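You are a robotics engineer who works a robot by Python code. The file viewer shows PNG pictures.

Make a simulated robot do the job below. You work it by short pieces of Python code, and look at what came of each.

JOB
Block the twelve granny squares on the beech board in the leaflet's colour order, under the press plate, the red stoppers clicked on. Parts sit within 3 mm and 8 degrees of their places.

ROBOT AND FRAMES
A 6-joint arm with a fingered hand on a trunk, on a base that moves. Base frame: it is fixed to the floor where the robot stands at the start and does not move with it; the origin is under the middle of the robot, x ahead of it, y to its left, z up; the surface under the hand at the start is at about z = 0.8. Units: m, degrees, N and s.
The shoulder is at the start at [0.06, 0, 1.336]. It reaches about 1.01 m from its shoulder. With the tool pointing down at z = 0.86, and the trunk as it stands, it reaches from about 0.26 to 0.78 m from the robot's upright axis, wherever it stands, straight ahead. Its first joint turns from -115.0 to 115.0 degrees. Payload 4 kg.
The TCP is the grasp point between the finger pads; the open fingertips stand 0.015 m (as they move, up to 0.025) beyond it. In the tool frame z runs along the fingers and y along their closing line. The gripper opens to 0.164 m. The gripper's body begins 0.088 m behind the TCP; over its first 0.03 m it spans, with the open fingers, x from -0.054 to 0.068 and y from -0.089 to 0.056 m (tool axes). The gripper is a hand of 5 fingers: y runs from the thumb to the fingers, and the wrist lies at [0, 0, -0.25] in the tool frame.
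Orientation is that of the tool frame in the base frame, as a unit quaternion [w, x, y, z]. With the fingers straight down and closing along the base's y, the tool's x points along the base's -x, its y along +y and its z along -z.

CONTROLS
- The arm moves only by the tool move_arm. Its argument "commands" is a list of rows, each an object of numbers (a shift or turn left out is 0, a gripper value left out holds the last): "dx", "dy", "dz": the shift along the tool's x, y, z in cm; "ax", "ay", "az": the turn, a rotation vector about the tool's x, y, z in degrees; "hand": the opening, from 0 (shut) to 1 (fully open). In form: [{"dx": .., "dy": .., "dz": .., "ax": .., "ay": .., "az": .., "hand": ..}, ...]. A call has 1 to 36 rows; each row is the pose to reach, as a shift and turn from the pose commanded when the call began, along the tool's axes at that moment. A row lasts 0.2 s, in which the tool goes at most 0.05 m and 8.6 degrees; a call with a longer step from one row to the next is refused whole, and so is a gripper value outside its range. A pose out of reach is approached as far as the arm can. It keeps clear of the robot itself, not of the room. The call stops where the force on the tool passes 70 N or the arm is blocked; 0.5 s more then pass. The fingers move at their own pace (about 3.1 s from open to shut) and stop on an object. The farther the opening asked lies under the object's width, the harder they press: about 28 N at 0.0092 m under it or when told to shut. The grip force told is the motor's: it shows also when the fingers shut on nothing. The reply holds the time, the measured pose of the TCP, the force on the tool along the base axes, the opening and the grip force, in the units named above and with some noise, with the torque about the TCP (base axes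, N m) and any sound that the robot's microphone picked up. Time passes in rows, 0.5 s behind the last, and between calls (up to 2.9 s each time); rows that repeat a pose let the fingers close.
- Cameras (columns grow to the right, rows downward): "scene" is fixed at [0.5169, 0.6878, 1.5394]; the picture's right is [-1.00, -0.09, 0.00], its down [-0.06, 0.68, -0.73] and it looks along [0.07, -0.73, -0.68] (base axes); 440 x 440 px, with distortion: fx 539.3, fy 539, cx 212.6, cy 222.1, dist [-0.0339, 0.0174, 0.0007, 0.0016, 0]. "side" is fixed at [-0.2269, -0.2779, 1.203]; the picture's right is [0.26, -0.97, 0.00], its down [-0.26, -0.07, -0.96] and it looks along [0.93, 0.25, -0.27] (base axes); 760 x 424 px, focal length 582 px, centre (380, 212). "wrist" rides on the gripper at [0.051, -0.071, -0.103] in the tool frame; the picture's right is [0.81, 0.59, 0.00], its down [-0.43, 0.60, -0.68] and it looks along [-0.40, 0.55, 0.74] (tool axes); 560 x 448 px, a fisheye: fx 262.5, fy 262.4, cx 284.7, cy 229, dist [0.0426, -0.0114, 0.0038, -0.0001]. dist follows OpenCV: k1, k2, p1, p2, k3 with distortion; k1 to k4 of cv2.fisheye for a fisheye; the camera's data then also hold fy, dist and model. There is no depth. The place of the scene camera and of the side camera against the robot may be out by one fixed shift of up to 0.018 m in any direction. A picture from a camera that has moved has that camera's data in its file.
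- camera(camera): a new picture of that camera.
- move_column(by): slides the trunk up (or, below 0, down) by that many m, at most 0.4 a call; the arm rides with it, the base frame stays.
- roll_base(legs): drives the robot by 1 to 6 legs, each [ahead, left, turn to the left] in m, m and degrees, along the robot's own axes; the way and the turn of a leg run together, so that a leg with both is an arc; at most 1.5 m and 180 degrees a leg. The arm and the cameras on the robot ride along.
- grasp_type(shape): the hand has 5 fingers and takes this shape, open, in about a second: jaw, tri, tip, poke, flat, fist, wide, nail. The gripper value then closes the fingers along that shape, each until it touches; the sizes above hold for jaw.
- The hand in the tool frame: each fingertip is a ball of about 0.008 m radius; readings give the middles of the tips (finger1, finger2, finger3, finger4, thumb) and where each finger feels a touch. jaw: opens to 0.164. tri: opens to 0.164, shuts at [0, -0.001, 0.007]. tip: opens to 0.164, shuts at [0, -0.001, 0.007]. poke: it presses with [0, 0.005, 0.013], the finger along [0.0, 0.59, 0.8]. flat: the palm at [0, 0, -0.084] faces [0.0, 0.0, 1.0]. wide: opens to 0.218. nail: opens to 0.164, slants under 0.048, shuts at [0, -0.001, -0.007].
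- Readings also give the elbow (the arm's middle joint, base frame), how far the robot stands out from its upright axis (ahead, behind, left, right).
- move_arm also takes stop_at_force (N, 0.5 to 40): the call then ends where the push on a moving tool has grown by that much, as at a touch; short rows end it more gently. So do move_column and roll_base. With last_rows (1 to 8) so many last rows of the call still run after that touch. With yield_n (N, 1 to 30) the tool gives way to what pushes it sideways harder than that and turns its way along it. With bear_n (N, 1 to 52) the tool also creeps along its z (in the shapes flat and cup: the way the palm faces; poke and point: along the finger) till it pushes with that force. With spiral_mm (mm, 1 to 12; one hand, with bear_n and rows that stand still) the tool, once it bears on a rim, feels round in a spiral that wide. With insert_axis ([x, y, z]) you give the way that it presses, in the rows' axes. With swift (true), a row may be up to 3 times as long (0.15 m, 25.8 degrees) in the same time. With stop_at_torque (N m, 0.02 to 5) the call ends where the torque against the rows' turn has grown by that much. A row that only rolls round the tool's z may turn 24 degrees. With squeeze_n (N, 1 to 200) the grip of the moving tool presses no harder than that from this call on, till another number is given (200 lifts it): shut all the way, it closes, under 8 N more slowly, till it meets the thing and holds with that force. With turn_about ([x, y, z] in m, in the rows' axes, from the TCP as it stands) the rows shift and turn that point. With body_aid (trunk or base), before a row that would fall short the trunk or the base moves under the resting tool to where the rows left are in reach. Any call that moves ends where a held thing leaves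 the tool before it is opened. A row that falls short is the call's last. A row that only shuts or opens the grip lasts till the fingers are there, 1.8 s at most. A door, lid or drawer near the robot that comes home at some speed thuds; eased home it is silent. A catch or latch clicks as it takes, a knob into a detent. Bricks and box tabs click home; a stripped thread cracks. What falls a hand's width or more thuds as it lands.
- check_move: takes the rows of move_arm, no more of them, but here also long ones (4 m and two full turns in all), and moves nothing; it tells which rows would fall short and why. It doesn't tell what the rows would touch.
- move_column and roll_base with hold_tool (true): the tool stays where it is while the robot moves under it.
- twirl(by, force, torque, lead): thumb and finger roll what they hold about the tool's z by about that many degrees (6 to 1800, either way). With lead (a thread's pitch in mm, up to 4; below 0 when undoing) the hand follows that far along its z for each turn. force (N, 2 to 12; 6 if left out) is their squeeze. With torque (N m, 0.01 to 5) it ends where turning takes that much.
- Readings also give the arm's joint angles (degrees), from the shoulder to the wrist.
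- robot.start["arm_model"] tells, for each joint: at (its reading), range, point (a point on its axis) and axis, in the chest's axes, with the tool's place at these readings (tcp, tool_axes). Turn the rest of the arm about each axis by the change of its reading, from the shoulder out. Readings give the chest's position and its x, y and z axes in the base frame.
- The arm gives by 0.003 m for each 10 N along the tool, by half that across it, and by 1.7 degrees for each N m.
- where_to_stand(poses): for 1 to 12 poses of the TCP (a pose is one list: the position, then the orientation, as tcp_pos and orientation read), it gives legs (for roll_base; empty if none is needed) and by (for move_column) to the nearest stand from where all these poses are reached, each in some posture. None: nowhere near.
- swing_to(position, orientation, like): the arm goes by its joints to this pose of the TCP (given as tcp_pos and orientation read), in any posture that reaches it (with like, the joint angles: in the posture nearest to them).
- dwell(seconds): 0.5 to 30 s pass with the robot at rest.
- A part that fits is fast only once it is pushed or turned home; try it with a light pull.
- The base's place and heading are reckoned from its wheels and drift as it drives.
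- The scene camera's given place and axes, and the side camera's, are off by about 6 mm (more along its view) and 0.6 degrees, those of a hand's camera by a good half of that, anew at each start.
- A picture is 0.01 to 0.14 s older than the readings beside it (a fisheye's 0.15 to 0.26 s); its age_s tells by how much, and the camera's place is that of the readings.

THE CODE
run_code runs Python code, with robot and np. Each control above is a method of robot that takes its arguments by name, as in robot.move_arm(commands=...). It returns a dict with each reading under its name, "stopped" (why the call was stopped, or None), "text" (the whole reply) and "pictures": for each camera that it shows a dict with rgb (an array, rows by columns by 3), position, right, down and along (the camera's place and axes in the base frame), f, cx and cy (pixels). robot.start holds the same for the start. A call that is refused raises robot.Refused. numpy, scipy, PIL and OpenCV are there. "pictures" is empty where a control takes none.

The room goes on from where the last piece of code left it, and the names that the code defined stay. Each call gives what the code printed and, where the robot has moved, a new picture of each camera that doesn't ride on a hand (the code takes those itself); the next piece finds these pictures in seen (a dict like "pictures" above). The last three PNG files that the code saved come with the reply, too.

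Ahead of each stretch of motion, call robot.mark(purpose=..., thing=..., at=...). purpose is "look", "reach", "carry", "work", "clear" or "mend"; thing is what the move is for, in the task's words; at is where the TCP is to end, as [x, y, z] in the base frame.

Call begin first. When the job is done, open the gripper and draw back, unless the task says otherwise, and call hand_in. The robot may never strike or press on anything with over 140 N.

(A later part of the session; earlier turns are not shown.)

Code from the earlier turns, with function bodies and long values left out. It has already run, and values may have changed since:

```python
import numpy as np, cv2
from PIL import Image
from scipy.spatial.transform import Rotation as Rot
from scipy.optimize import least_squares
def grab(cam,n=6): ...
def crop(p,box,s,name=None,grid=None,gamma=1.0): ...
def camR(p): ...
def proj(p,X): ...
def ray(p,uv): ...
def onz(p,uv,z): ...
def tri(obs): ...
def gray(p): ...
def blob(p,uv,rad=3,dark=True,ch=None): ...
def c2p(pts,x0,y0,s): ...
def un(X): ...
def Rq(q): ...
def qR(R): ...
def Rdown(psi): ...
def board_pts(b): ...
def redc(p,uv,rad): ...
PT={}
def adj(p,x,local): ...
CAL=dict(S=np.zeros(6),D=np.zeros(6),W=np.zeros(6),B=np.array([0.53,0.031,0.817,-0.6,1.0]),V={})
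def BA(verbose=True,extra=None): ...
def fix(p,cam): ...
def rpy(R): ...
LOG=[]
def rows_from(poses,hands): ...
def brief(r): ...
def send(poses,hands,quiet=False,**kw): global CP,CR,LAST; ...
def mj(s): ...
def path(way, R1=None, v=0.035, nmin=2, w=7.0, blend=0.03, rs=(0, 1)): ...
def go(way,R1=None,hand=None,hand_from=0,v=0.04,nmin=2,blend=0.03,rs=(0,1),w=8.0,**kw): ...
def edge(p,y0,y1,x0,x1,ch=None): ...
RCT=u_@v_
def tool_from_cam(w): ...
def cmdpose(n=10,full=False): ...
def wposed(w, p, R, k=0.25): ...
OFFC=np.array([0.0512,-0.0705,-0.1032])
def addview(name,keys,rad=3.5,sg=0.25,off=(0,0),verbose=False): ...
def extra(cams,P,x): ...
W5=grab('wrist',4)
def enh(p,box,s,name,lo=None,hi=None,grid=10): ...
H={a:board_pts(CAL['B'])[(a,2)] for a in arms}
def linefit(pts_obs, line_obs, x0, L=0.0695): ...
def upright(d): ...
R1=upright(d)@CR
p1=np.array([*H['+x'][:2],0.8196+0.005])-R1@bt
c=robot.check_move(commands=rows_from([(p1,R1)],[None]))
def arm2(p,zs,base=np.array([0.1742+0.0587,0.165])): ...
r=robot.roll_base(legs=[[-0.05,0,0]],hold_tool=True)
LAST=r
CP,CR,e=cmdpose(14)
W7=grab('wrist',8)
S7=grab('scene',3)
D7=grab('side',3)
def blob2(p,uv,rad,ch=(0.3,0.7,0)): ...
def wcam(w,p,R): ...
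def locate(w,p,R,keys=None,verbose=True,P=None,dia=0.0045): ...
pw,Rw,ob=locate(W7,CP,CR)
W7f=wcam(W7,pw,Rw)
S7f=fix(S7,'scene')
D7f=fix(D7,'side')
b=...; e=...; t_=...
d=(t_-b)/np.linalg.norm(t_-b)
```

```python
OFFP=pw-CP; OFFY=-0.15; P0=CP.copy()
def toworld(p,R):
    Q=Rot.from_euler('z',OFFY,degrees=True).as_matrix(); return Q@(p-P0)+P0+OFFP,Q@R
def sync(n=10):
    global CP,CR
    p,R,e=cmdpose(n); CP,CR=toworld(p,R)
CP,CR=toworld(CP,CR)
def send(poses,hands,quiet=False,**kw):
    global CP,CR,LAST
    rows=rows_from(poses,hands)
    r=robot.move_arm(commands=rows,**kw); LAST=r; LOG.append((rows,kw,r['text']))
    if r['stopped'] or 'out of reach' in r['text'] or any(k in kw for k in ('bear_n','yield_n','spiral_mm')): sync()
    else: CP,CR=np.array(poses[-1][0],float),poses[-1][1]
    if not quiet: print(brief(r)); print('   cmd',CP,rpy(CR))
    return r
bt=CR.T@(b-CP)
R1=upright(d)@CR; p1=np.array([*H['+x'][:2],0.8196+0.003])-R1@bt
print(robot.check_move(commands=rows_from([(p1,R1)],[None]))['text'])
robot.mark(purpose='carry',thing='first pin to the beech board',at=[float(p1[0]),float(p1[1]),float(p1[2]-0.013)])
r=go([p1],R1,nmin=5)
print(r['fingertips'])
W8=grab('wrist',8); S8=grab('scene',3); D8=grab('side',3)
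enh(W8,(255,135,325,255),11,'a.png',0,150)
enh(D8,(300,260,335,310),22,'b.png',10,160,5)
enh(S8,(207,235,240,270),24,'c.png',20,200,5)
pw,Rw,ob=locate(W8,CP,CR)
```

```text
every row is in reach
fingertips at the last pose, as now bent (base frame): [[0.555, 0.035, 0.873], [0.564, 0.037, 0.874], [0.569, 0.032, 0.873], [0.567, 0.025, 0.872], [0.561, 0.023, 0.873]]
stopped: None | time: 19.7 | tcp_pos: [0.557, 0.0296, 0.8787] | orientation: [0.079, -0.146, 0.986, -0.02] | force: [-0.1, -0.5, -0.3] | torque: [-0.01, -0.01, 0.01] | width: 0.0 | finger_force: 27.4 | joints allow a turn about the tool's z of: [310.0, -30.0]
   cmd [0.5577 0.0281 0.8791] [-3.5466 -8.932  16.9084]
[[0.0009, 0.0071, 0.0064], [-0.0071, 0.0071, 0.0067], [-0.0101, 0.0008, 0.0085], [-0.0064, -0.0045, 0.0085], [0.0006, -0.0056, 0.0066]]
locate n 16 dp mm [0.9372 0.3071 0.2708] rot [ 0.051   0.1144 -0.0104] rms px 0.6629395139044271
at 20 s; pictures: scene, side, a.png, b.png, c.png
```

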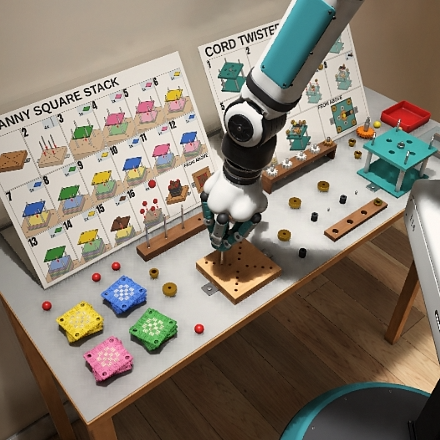

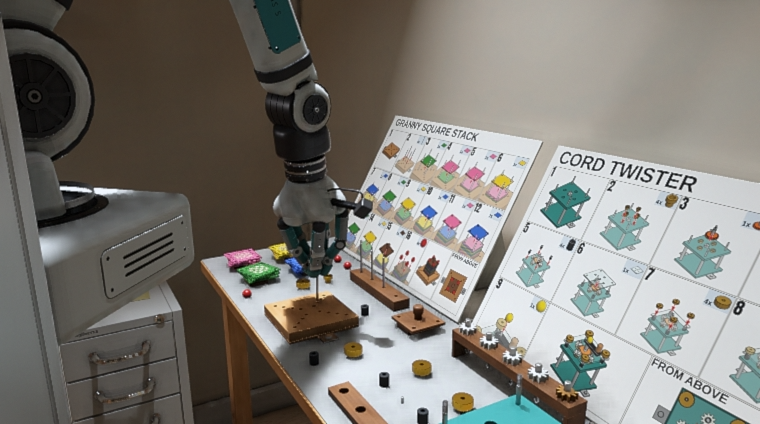

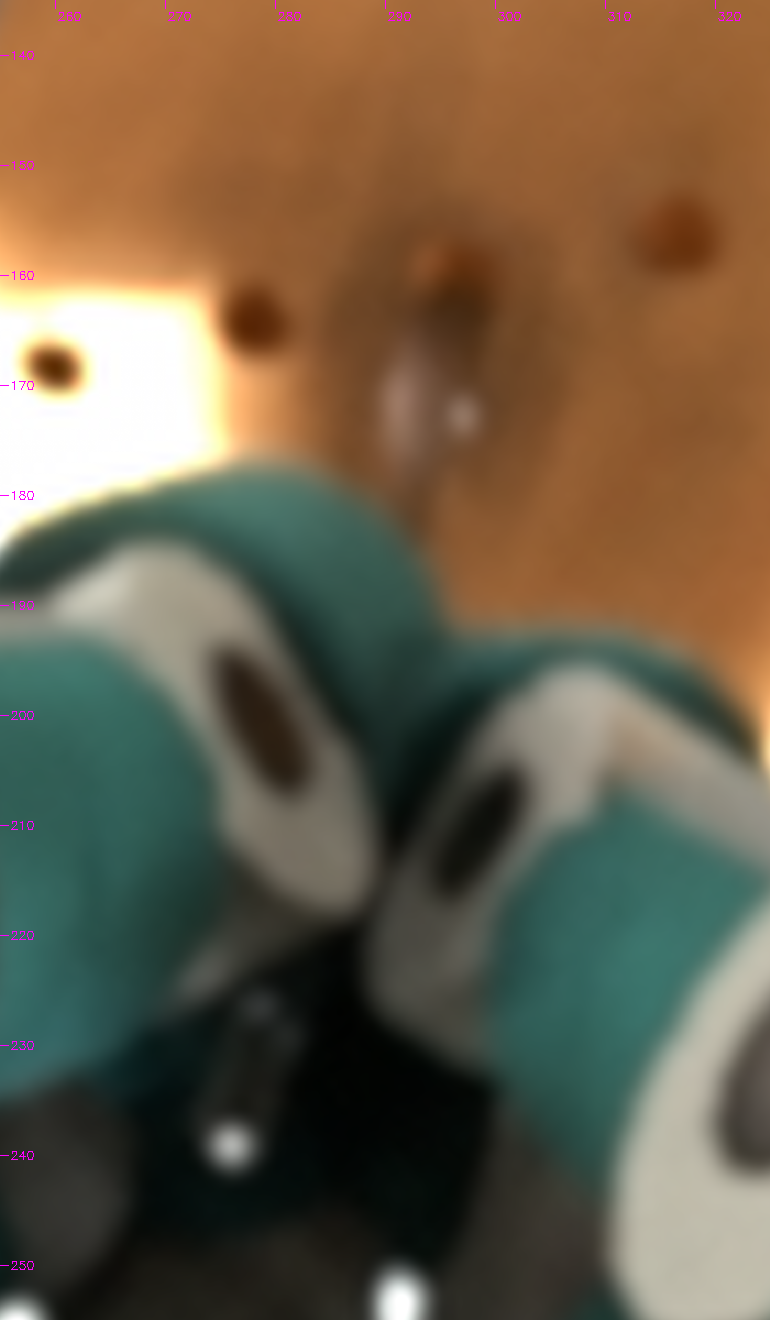

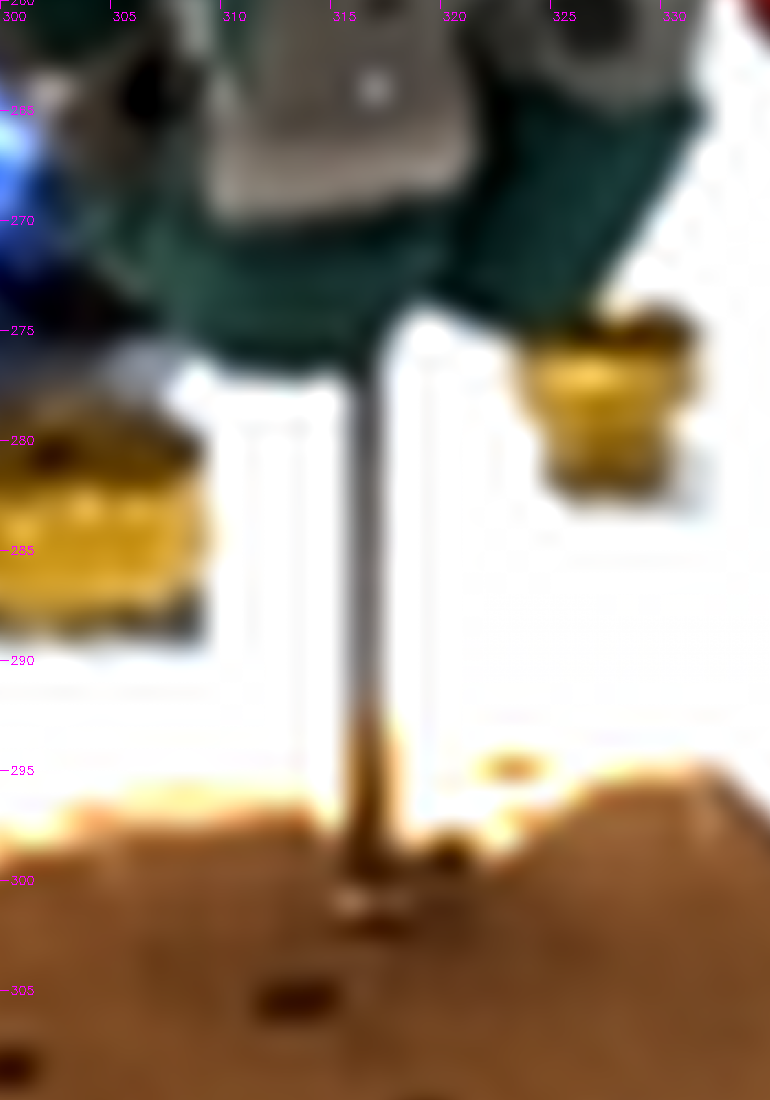

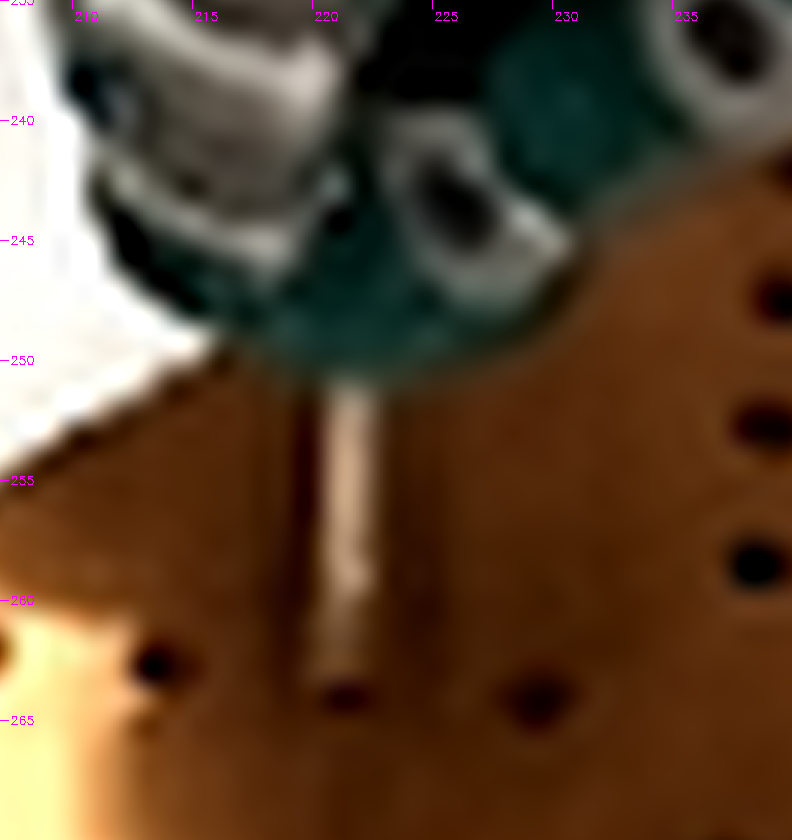

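```python
robot.mark(purpose='work',thing='press the first pin into the beech board',at=[float(CP[0]),float(CP[1]),float(CP[2]-0.013)])
p0=CP+[-0.0003,-0.0003,0]
ps=[(p0+[0,0,-dz],CR) for dz in np.arange(0.001,0.0165,0.0015)]
r=send(ps,[None]*len(ps),stop_at_force=5)
print(r['fingertips'],CP-p0)
W9=grab('wrist',4); S9=grab('scene',2); D9=grab('side',2)
enh(W9,(255,135,325,255),9,'a.png',0,150)
enh(D9,(300,260,335,310),18,'b.png',10,160,5)
enh(S9,(207,235,240,270),20,'c.png',20,200,5)
```

```text
stopped: None | time: 22.4 | tcp_pos: [0.5569, 0.0284, 0.8637] | orientation: [0.079, -0.146, 0.986, -0.02] | force: [0.5, -0.6, 2.2] | torque: [-0.01, -0.01, 0.04] | width: 0.0 | finger_force: 28.0 | joints allow a turn about the tool's z of: [310.0, -30.0]
   cmd [0.5574 0.0278 0.8631] [-3.5466 -8.932  16.9084]
[[0.0009, 0.0071, 0.0064], [-0.0071, 0.0071, 0.0067], [-0.0101, 0.0008, 0.0085], [-0.0063, -0.0054, 0.0103], [0.0006, -0.0056, 0.0066]] [ 0.     0.    -0.016]
at 22 s; pictures: scene, side, a.png, b.png, c.png
```

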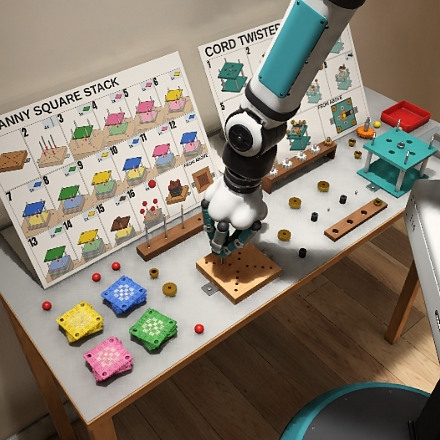

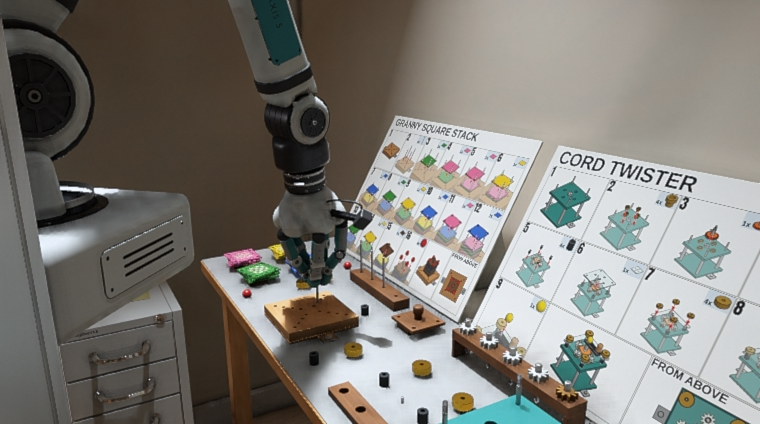

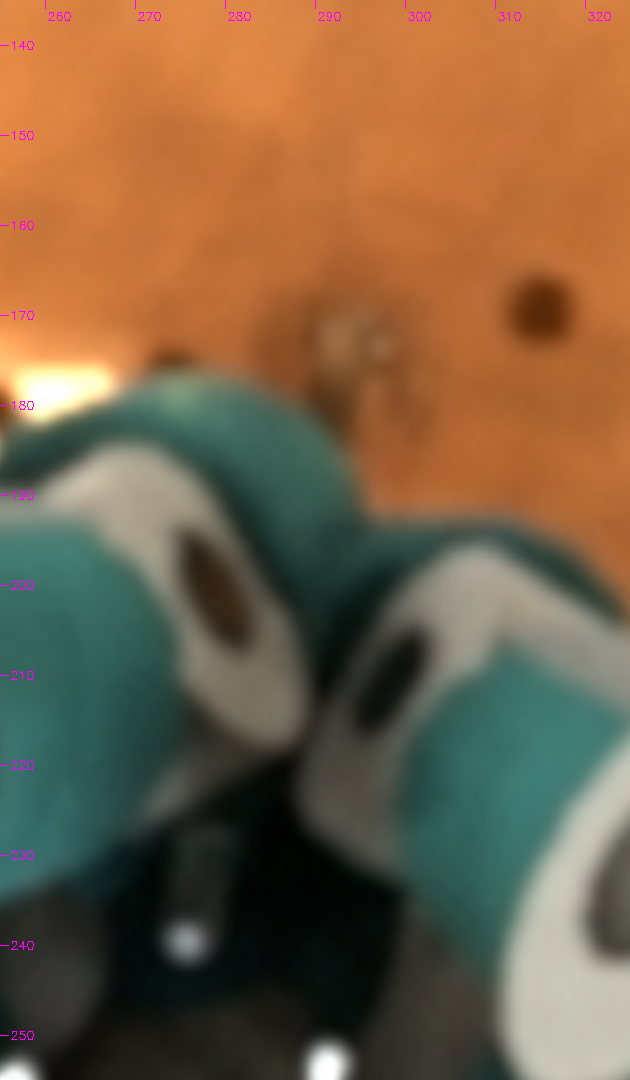

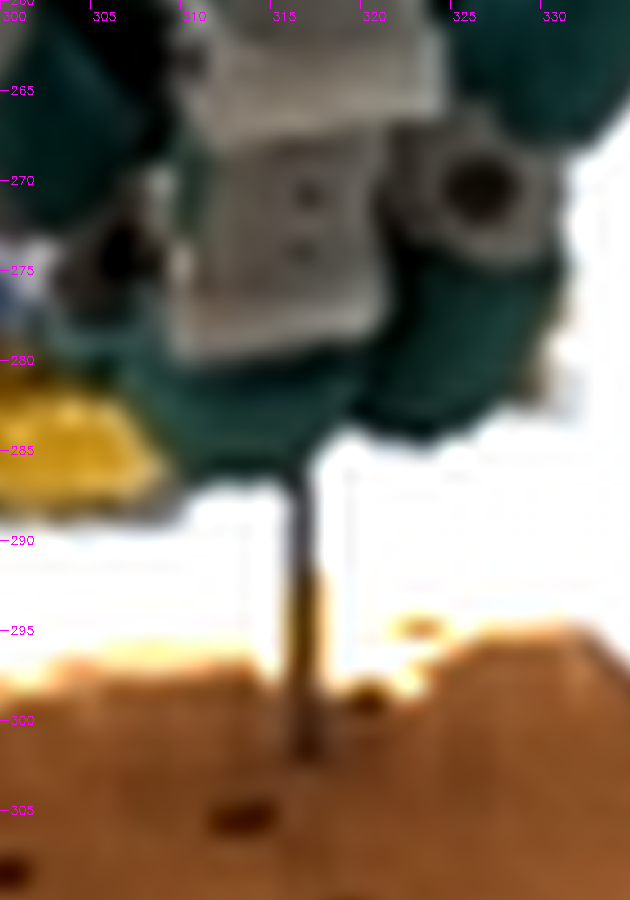

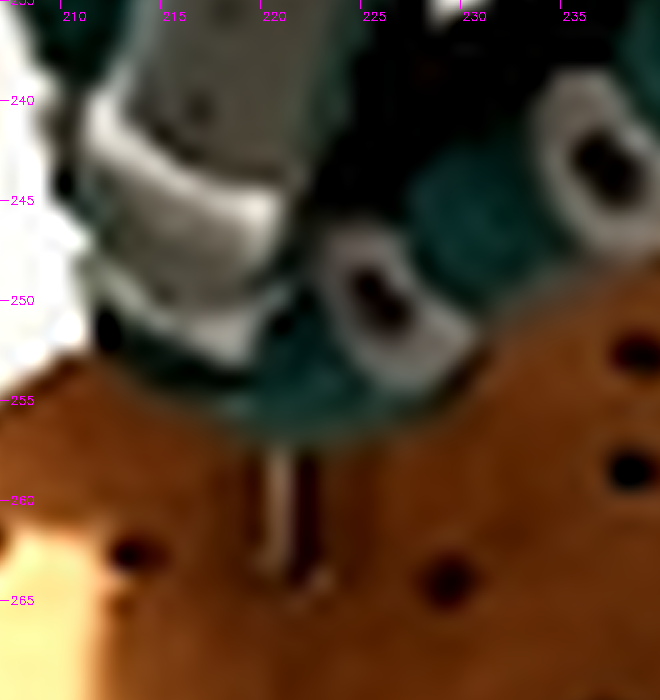

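```python
p0=CP.copy()
ps=[(p0+[0,0,-dz],CR) for dz in np.arange(0.001,0.0065,0.001)]
r=send(ps,[None]*len(ps),stop_at_force=10)
print(r['fingertips'],CP-p0)
W9=grab('wrist',4)
enh(W9,(255,135,325,255),9,'a.png',0,150)
```

```text
stopped: stopped in row 6: the force on the tool changed by as much as was asked; the commanded pose now lies on the row's line, as far along as the tool got | time: 24.2 | tcp_pos: [0.5575, 0.0282, 0.8627] | orientation: [0.079, -0.146, 0.986, -0.02] | force: [0.4, 0.1, 2.5] | torque: [0.01, 0.01, 0.0] | width: 0.0 | finger_force: 28.4 | joints allow a turn about the tool's z of: [310.0, -30.0] | stopped in row 6: the force on the tool changed by as much as was asked; the commanded pose now lies on the row's line, as far along as the tool got
   cmd [0.5572 0.0277 0.8622] [-3.5894 -8.912  16.9685]
[[0.0012, 0.0068, 0.0064], [-0.0071, 0.0071, 0.0067], [-0.0095, -0.0004, 0.0076], [-0.0063, -0.0054, 0.0103], [0.0006, -0.0056, 0.0066]] [-0.0002 -0.0001 -0.0009]
at 24 s; pictures: scene, side, a.png
```

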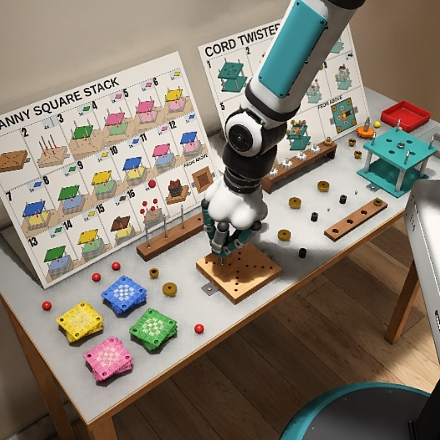

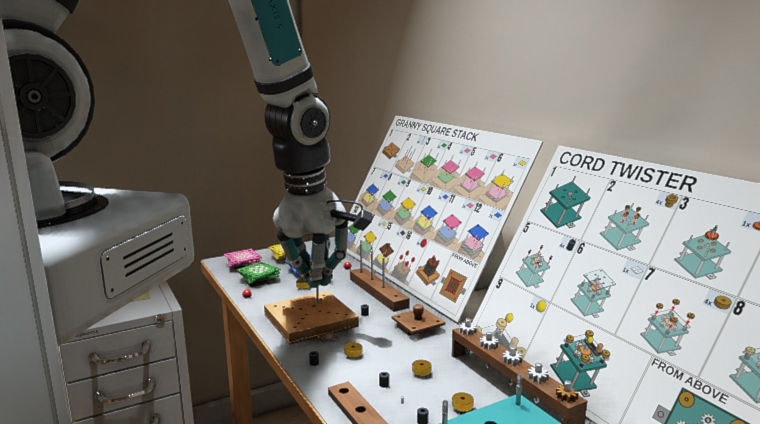

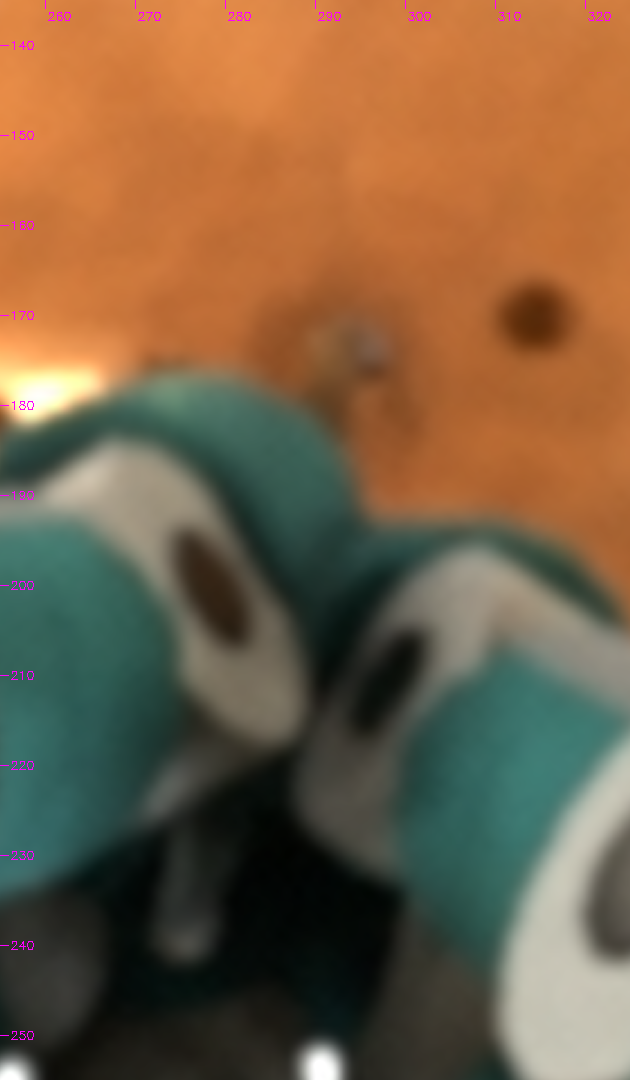

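```python
p0=CP.copy()
ps=[(p0+[0,0,dz],CR) for dz in (0.0015,0.003,0.003,0.003)]
r=send(ps,[None]*len(ps),stop_at_force=8)
print(r['fingertips'],CP-p0)
W10=grab('wrist',4)
enh(W10,(255,135,325,255),9,'a.png',0,150)
```

```text
stopped: None | time: 25.1 | tcp_pos: [0.5577, 0.0278, 0.8637] | orientation: [0.079, -0.146, 0.986, -0.02] | force: [0.0, -1.2, -1.0] | mean force: [0.24, 0.2, -0.2] | torque: [0.01, -0.01, 0.01] | width: 0.0 | finger_force: 28.5 | joints allow a turn about the tool's z of: [310.0, -30.0]
   cmd [0.5572 0.0277 0.8652] [-3.5894 -8.912  16.9685]
[[0.0012, 0.0068, 0.0064], [-0.0071, 0.0071, 0.0067], [-0.0095, -0.0004, 0.0076], [-0.0063, -0.0054, 0.0103], [0.0006, -0.0056, 0.0066]] [0.    0.    0.003]
at 25 s; pictures: scene, side, a.png
```

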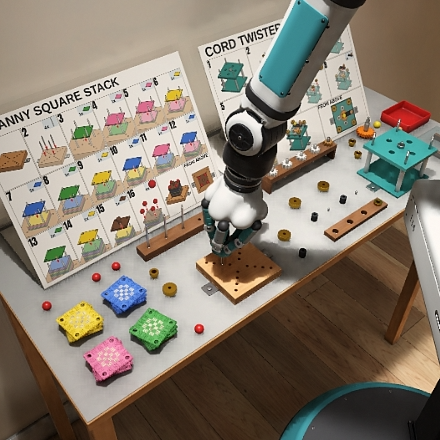

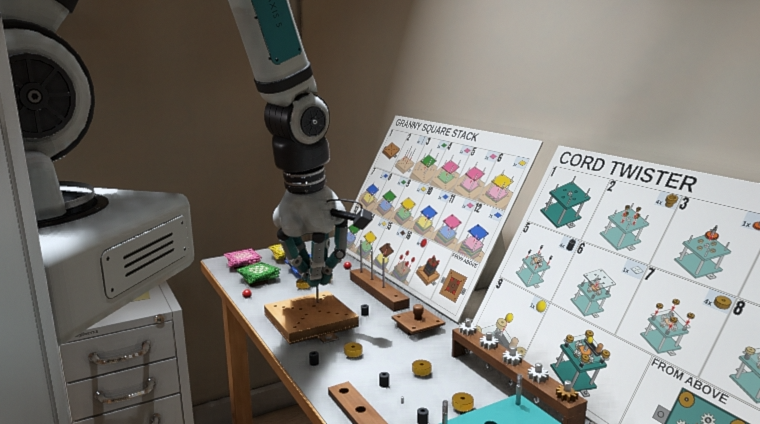

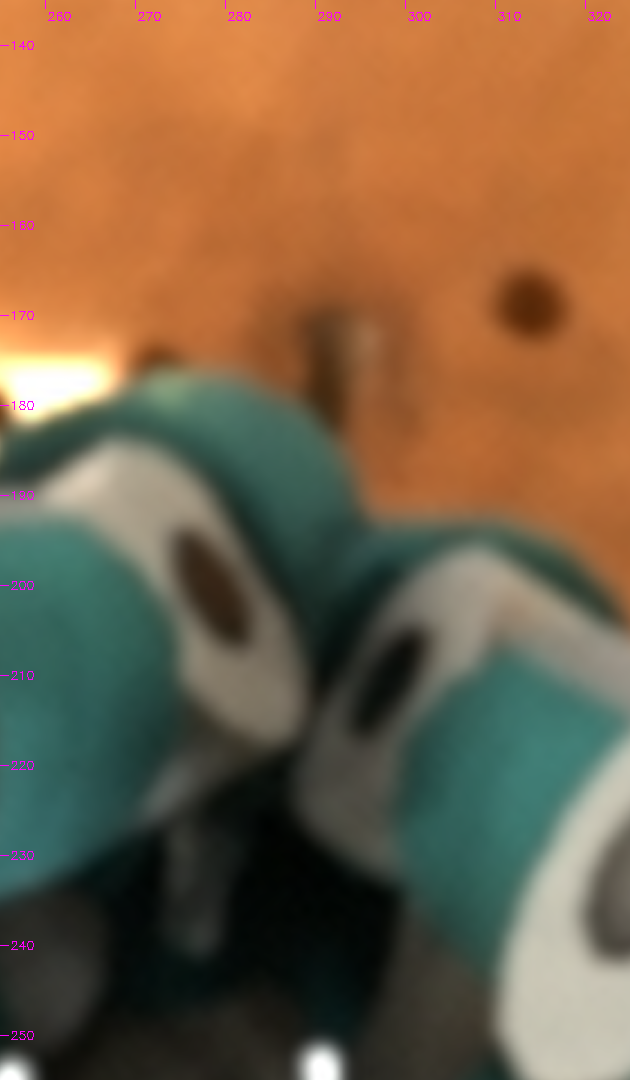

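```python
p0=CP.copy()
ps=[(p0+[0,0,-dz],CR) for dz in (0.002,0.004,0.006,0.008,0.010,0.0115,0.0115,0.0115)]
r=send(ps,[None]*len(ps),stop_at_force=35)
print(r['fingertips'],CP-p0)
W10=grab('wrist',4)
enh(W10,(255,135,325,255),9,'a.png',0,150)
```

```text
stopped: None | time: 26.9 | tcp_pos: [0.5583, 0.0285, 0.8588] | orientation: [0.08, -0.146, 0.986, -0.02] | force: [-2.5, 0.2, 14.8] | mean force: [-1.93, 0.19, 14.32] | torque: [0.01, 0.01, 0.02] | width: 0.0 | finger_force: 27.9 | joints allow a turn about the tool's z of: [320.0, -30.0]
   cmd [0.5572 0.0277 0.8537] [-3.5894 -8.912  16.9685]
[[-0.0002, 0.0066, 0.0055], [-0.0079, 0.0065, 0.0059], [-0.0109, 0.0002, 0.008], [-0.0063, -0.0054, 0.0103], [0.0006, -0.0056, 0.0066]] [ 0.      0.     -0.0115]
at 27 s; pictures: scene, side, a.png
```

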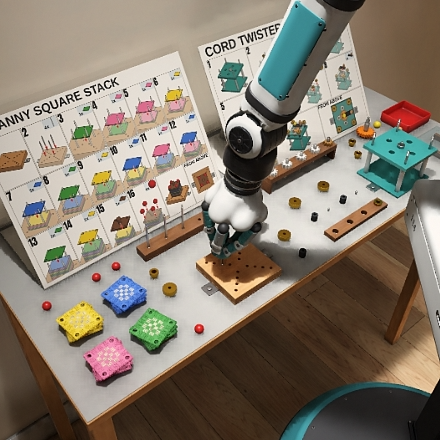

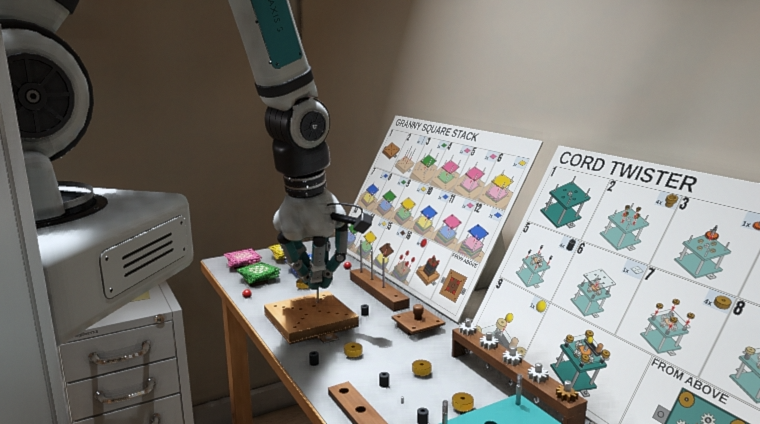

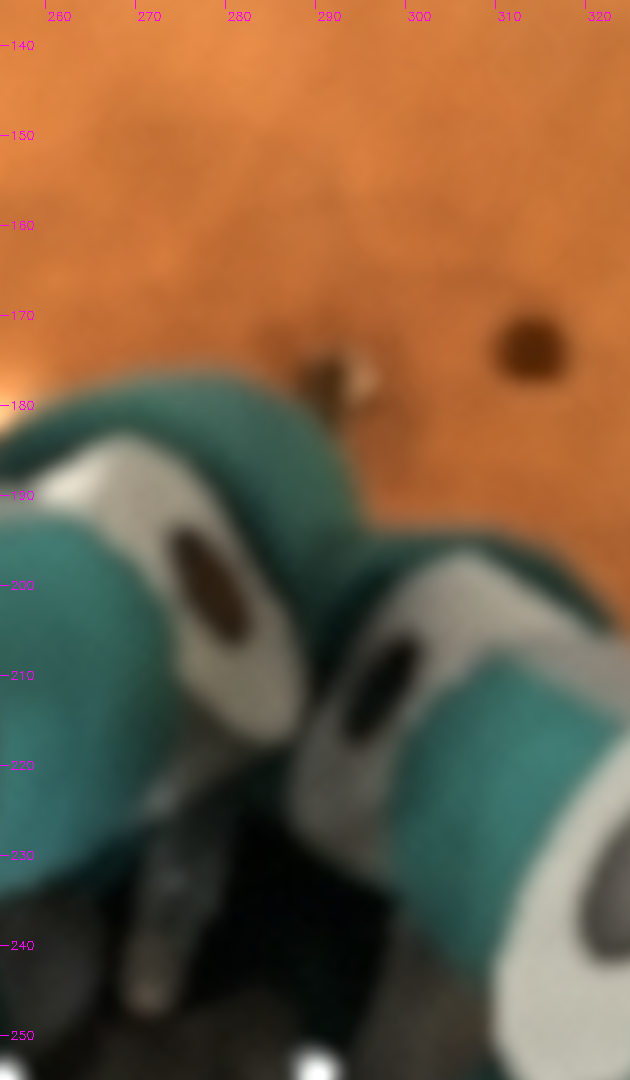

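```python
p0=CP.copy()
ps=[(p0+[0,0,dz],CR) for dz in (0.003,0.006,0.008,0.008,0.008)]
r=send(ps,[None]*len(ps),stop_at_force=25)
print(r['fingertips'],CP-p0)
W11=grab('wrist',4)
enh(W11,(255,135,325,255),9,'a.png',0,150)
```

```text
stopped: None | time: 28.1 | tcp_pos: [0.5588, 0.0284, 0.8623] | orientation: [0.078, -0.146, 0.986, -0.02] | force: [-1.0, 1.3, -0.2] | mean force: [-0.97, 0.27, -0.13] | torque: [0.01, 0.08, 0.01] | width: 0.0 | finger_force: 28.0 | joints allow a turn about the tool's z of: [310.0, -30.0]
   cmd [0.5572 0.0277 0.8617] [-3.5894 -8.912  16.9685]
[[0.0008, 0.0059, 0.0051], [-0.0079, 0.0065, 0.0059], [-0.0109, 0.0002, 0.008], [-0.0063, -0.0054, 0.0103], [0.0006, -0.0056, 0.0066]] [0.    0.    0.008]
at 28 s; pictures: scene, side, a.png
```

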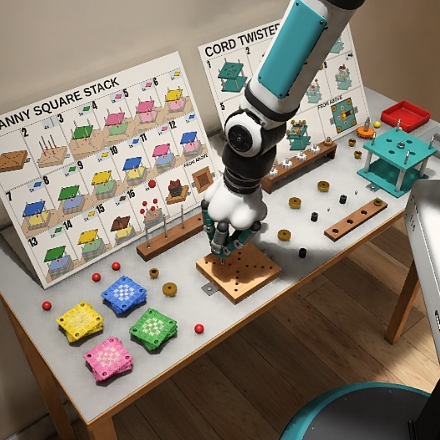

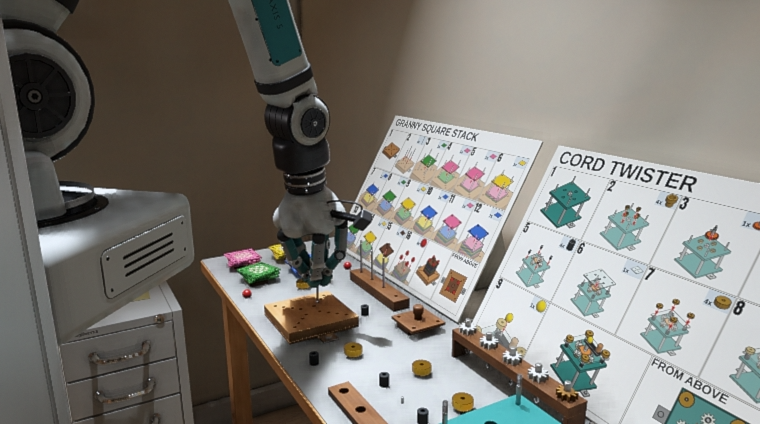

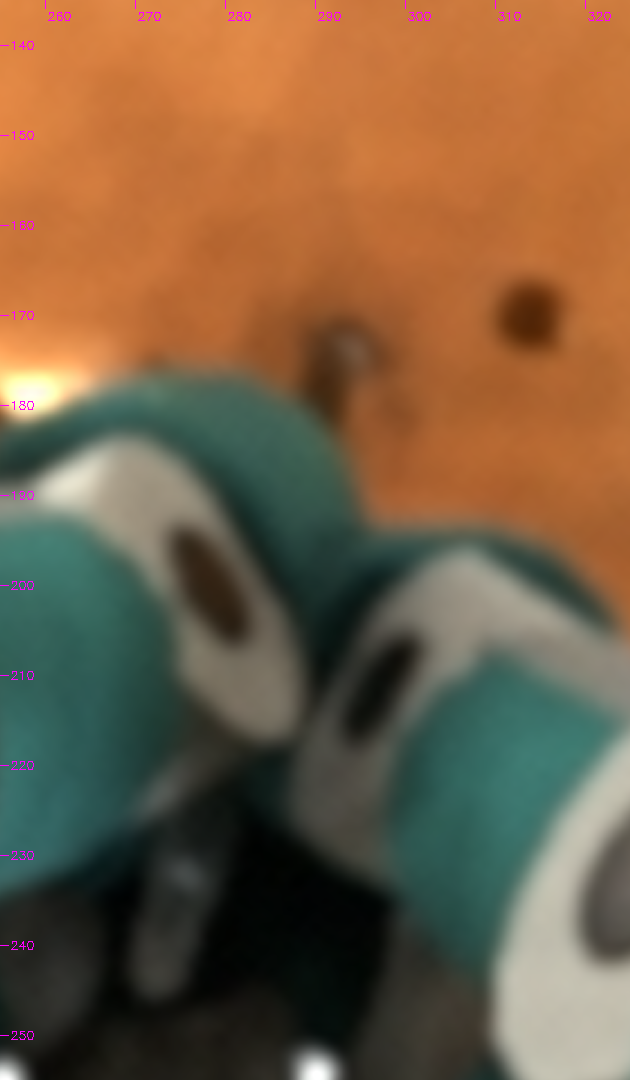

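```python
for k in PT:
    if k[:2] in('pt','pb'): print(k,PT[k])
c=np.mean([PT[k][:2] for k in PT if k[:2] in('pt','pb')],0); dv=(PT['pt0']+PT['pb0']-PT['pt3']-PT['pb3'])[:2]; dv/=np.linalg.norm(dv)
PIN=[c+s*dv for s in (0.06,0.02,-0.02,-0.06)]; print(PIN)
def chain(*segs):
    # segs: functions that give (poses,hands) from the pose where the last one ended
    global CP,CR
    c0,r0=CP.copy(),CR.copy(); P=[];Hs=[]
    for s in segs:
        ps,hs=s(); P+=ps; Hs+=hs; CP,CR=np.array(ps[-1][0]),ps[-1][1]
    CP,CR=c0,r0; return P,Hs
def seg(way,R1=None,hand=None,hand_from=0,v=0.04,nmin=2,blend=0.03,rs=(0,1),w=8.0):
    def f():
        ps=path(way,R1,v,nmin,w,blend,rs); return ps,[hand if i>=hand_from else None for i in range(len(ps))]
    return f
robot.mark(purpose='clear',thing='first pin',at=[float(CP[0]),float(CP[1]),0.91])
p0=CP+[0,0,-0.003]
r=send([(p0,CR),(p0,CR)],[None,0.12])
robot.mark(purpose='reach',thing='second pin in the rack',at=[*map(float,PIN[2]),0.867])
r=go([[*CP[:2],0.918],[*PIN[2],0.918],[*PIN[2],0.867]],Rdown(17),hand=0.11,v=0.03,blend=0.018,rs=(0.2,0.7))
W12=grab('wrist',4); S12=grab('scene',3); D12=grab('side',3)
print(proj(wcam(W12,CP,CR),[[*PIN[2],0.8797]]))
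crop(W12,(230,130,340,280),7,'a.png',10)
enh(D12,(290,245,345,325),14,'b.png',10,220,5)
enh(S12,(195,215,255,280),14,'c.png',20,250,5)
```

```text
pb0 [ 0.7016 -0.0005  0.8191]
pt0 [ 0.7014 -0.0007  0.8794]
pb1 [ 0.673  -0.0278  0.819 ]
pt1 [ 0.6728 -0.0281  0.8789]
pb2 [ 0.6438 -0.0561  0.8196]
pt2 [ 0.6439 -0.0566  0.8787]
pb3 [ 0.6156 -0.0837  0.819 ]
pt3 [ 0.6156 -0.084   0.8795]
[array([ 0.7016, -0.0004]), array([ 0.6728, -0.0283]), array([ 0.6441, -0.0561]), array([ 0.6154, -0.0839])]
stopped: None | time: 29.4 | tcp_pos: [0.5574, 0.0273, 0.8601] | orientation: [0.079, -0.146, 0.986, -0.02] | force: [0.2, -0.7, -0.7] | torque: [-0.01, -0.01, -0.03] | width: 0.0203 | finger_force: 0.0 | joints allow a turn about the tool's z of: [310.0, -30.0]
   cmd [0.5572 0.0277 0.8587] [-3.5894 -8.912  16.9685]
stopped: None | time: 32.1 | tcp_pos: [0.6448, -0.0556, 0.8663] | orientation: [0.0, -0.149, 0.989, 0.001] | force: [0.3, 1.2, -0.2] | torque: [-0.02, -0.01, -0.02] | width: 0.0181 | finger_force: 0.1 | joints allow a turn about the tool's z of: [300.0, -40.0]
   cmd [ 0.6441 -0.0561  0.867 ] [ 0.  0. 17.]
[[287.5848 231.0208]]
at 32 s; pictures: scene, side, a.png, b.png, c.png
```

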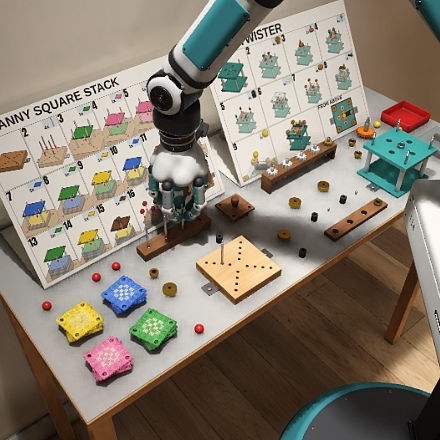

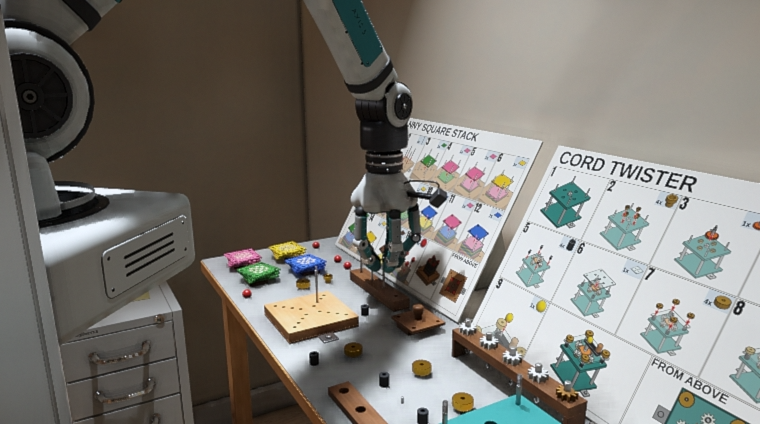

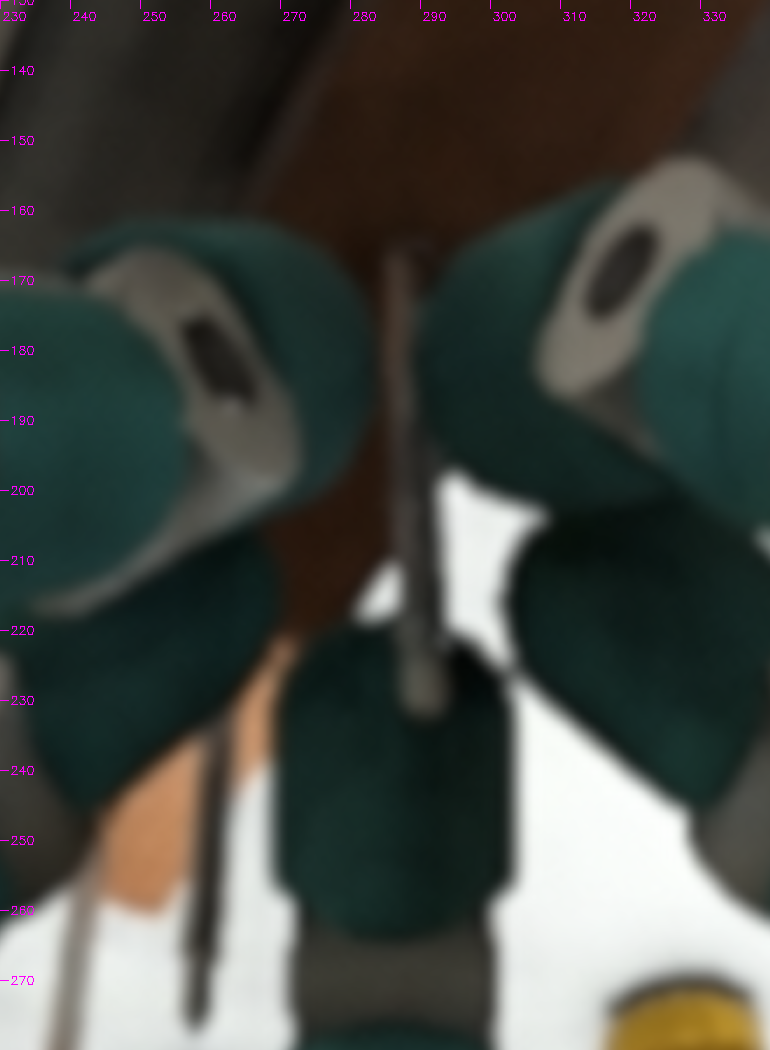

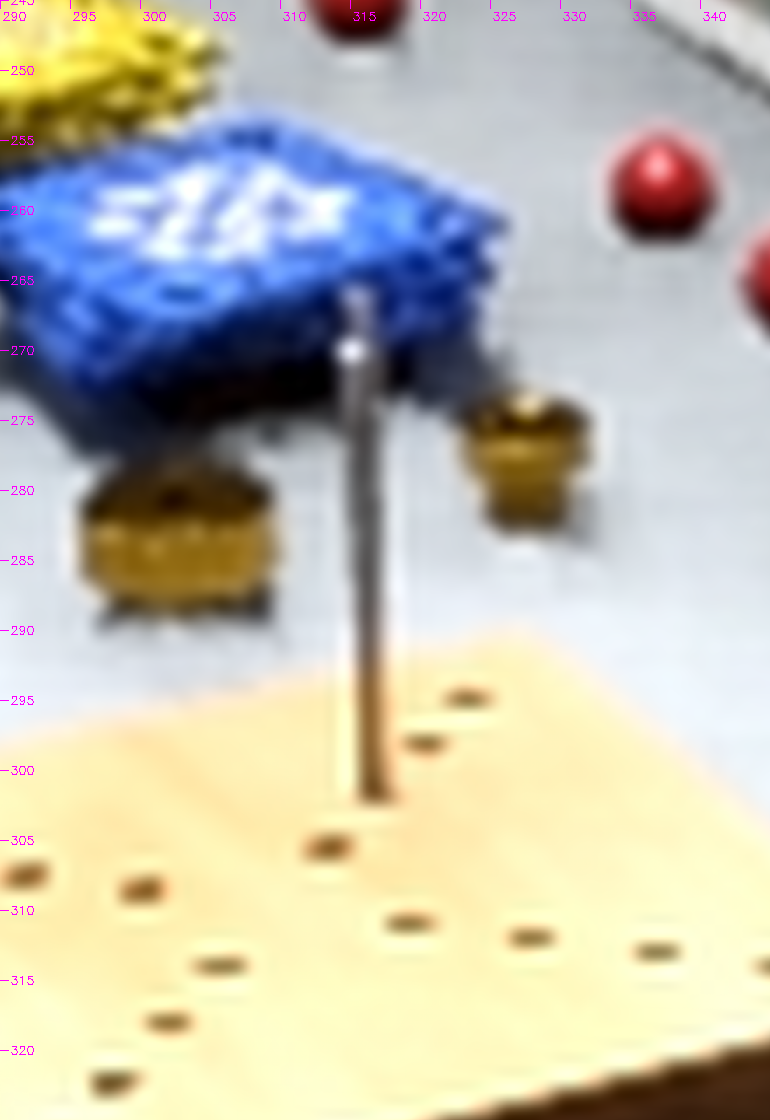

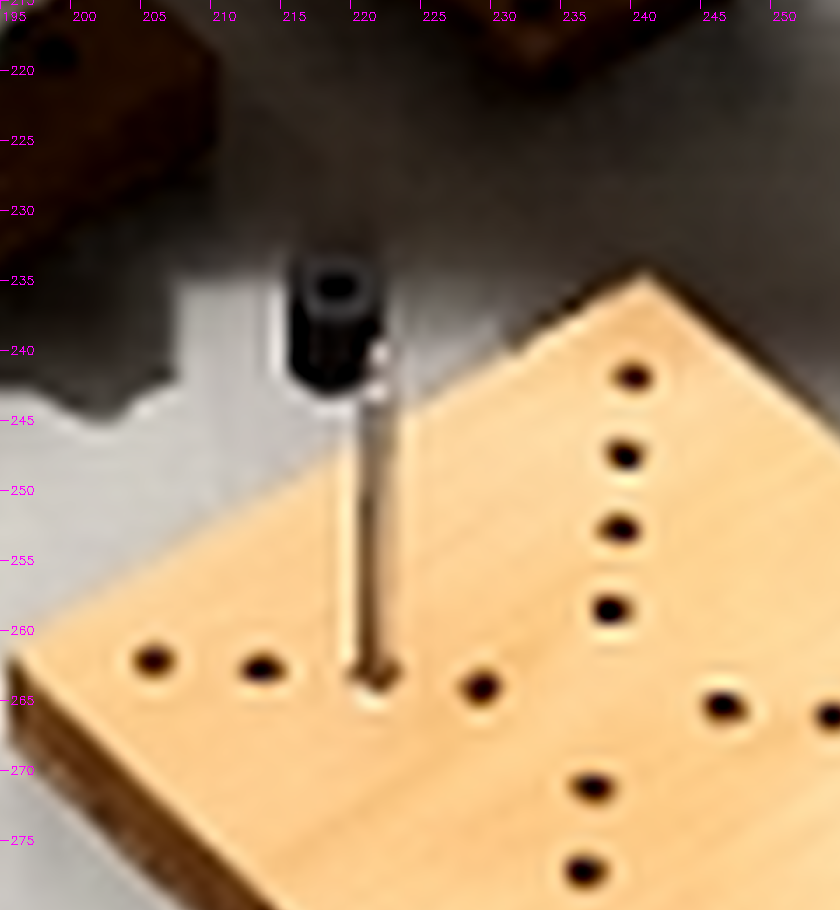

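```python
print('pin1 top',tri([(fix(S12,'scene'),(222,239.8)),(fix(D12,'side'),(315.5,265.8))]),H['+x'])
dO=np.array([0.001,-0.0002,0]); OFFP=OFFP+dO; CP=CP+dO
p0=np.array([*(PIN[2]+[-0.0002,0.0002]),0.867])
r=send([(p0,CR),(p0,CR)],[None,0.0],squeeze_n=8)
print(r['fingertips'])
W13=grab('wrist',3); crop(W13,(230,130,340,280),7,'a.png',10)
```

```text
pin1 top (array([0.562 , 0.0305, 0.88  ]), [array([0.03, 0.06]), array([ 0.05, -0.05])]) [0.5621 0.0306 0.8196]
stopped: None | time: 33.5 | tcp_pos: [0.644, -0.0557, 0.8664] | orientation: [0.0, -0.149, 0.989, 0.001] | force: [-0.5, 1.3, 0.5] | torque: [0.05, 0.01, 0.0] | width: 0.0001 | finger_force: 8.1 | touch: [[0.0036, -0.0017, 0.0104], [0.0031, 0.0, 0.0107], [0.0002, 0.0015, 0.0103], [-0.0028, -0.0024, 0.0084], [0.0005, -0.0043, 0.0079]] | joints allow a turn about the tool's z of: [300.0, -40.0]
   cmd [ 0.6439 -0.0559  0.867 ] [ 0.  0. 17.]
[[0.0085, -0.0027, 0.0092], [0.0062, 0.0047, 0.0107], [-0.003, 0.0048, 0.0101], [-0.005, -0.0023, 0.0102], [0.0001, -0.0101, 0.0072]]
at 33 s; pictures: scene, side, a.png
```

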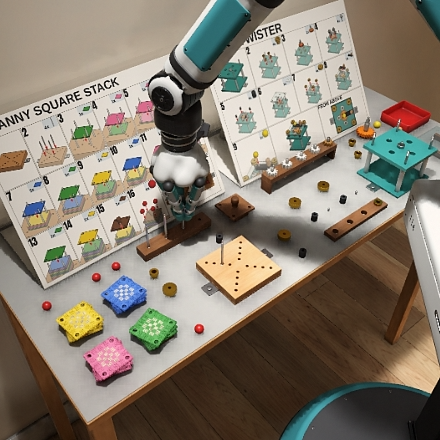

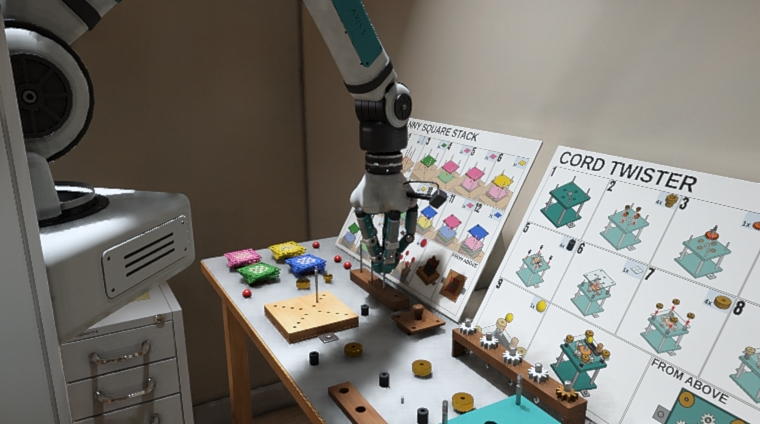

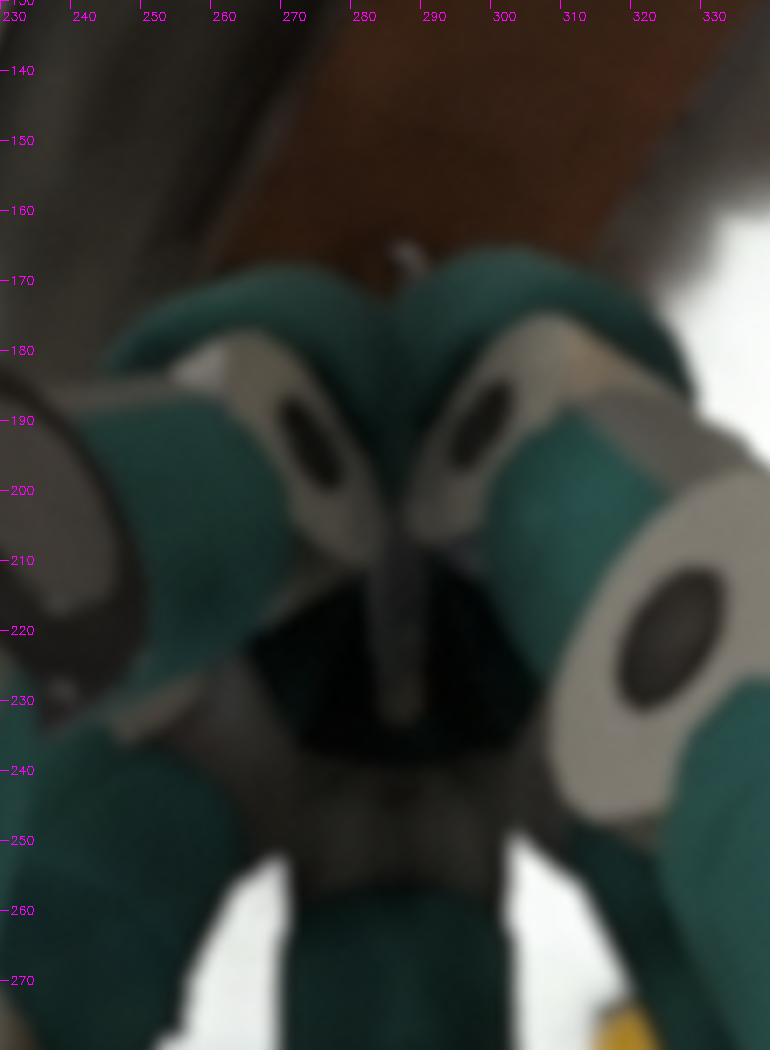

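```python
def lift(dzs):
    def f(): return [(CP+[0,0,dz],CR) for dz in dzs],[None]*len(dzs)
    return f
def flow(way,R1=None,hand=None,hand_from=0,v=0.035,blend=0.02,rs=(0,1),w=8.0,nmin=2,**kw):
    return go(way,R1,hand,hand_from,v,nmin,blend,rs,w,**kw)
h=H['-y']
robot.mark(purpose='carry',thing='second pin to the beech board',at=[float(h[0]),float(h[1]),0.867])
r=flow([[*CP[:2],0.912],[*h[:2],0.912],[*h[:2],0.887]],v=0.022,blend=0.018)
print(r['fingertips'])
def pinviews(h):
    global W,S,D,Wf,Sf,Df,pw,Rw
    W=grab('wrist',6); S=grab('scene',3); D=grab('side',3); Sf=fix(S,'scene'); Df=fix(D,'side')
    pw,Rw,ob=locate(W,CP,CR); Wf=wcam(W,pw,Rw)
    for p,name,s,hw,hh in ((Sf,'c.png',24,15,(28,8)),(Df,'b.png',20,15,(40,8))):
        u=proj(p,h)[0]; box=(int(u[0])-hw,int(u[1])-hh[0],int(u[0])+hw,int(u[1])+hh[1]); o=enh(p,box,s,None,grid=5)
        for X in (h,h+[0,0,0.02],h+[0,0,0.04]):
            q=(proj(p,X)[0]-box[:2])*s; cv2.drawMarker(o,(int(q[0]),int(q[1])),(0,255,0),0,10,1)
        Image.fromarray(o).save(name); print(name,'hole',u,'40 up',proj(p,h+[0,0,0.04])[0])
    box=(255,135,325,255); o=enh(W,box,9,None,0,150)
    for X in (h,h+[0,0,0.02],pw+[0,0,0.0127]):
        q=(proj(Wf,X)[0]-box[:2])*9; cv2.drawMarker(o,(int(q[0]),int(q[1])),(0,255,0),0,10,1)
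    Image.fromarray(o).save('a.png'); print('wrist hole',proj(Wf,h)[0])
pinviews(h)
```

```text
stopped: None | time: 36.4 | tcp_pos: [0.5317, 0.0019, 0.8875] | orientation: [0.0, -0.149, 0.989, 0.001] | force: [-0.1, -0.3, 0.4] | torque: [0.01, 0.03, 0.01] | width: 0.0001 | finger_force: 7.8 | touch: [[0.0034, -0.0022, 0.0109], [0.003, -0.0004, 0.0101], [-0.0003, 0.0009, 0.0092], [-0.0017, -0.0015, 0.01], [0.0003, -0.0042, 0.0076]] | joints allow a turn about the tool's z of: [300.0, -40.0]
   cmd [0.5318 0.0014 0.887 ] [ 0.  0. 17.]
[[0.0087, -0.0017, 0.0116], [0.0062, 0.0047, 0.0107], [-0.003, 0.0048, 0.0101], [-0.0056, -0.0017, 0.0098], [-0.0003, -0.0072, 0.007]]
locate n 11 dp mm [-0.7038 -0.2079  1.4503] rot [-0.0149  0.1054 -0.4352] rms px 1.9882757077572257
c.png hole [239.167  252.9148] 40 up [239.9277 237.4952]
b.png hole [328.0315 311.9131] 40 up [327.2155 287.35  ]
wrist hole [285.6975 153.9224]
at 36 s; pictures: scene, side, c.png, b.png, a.png
```

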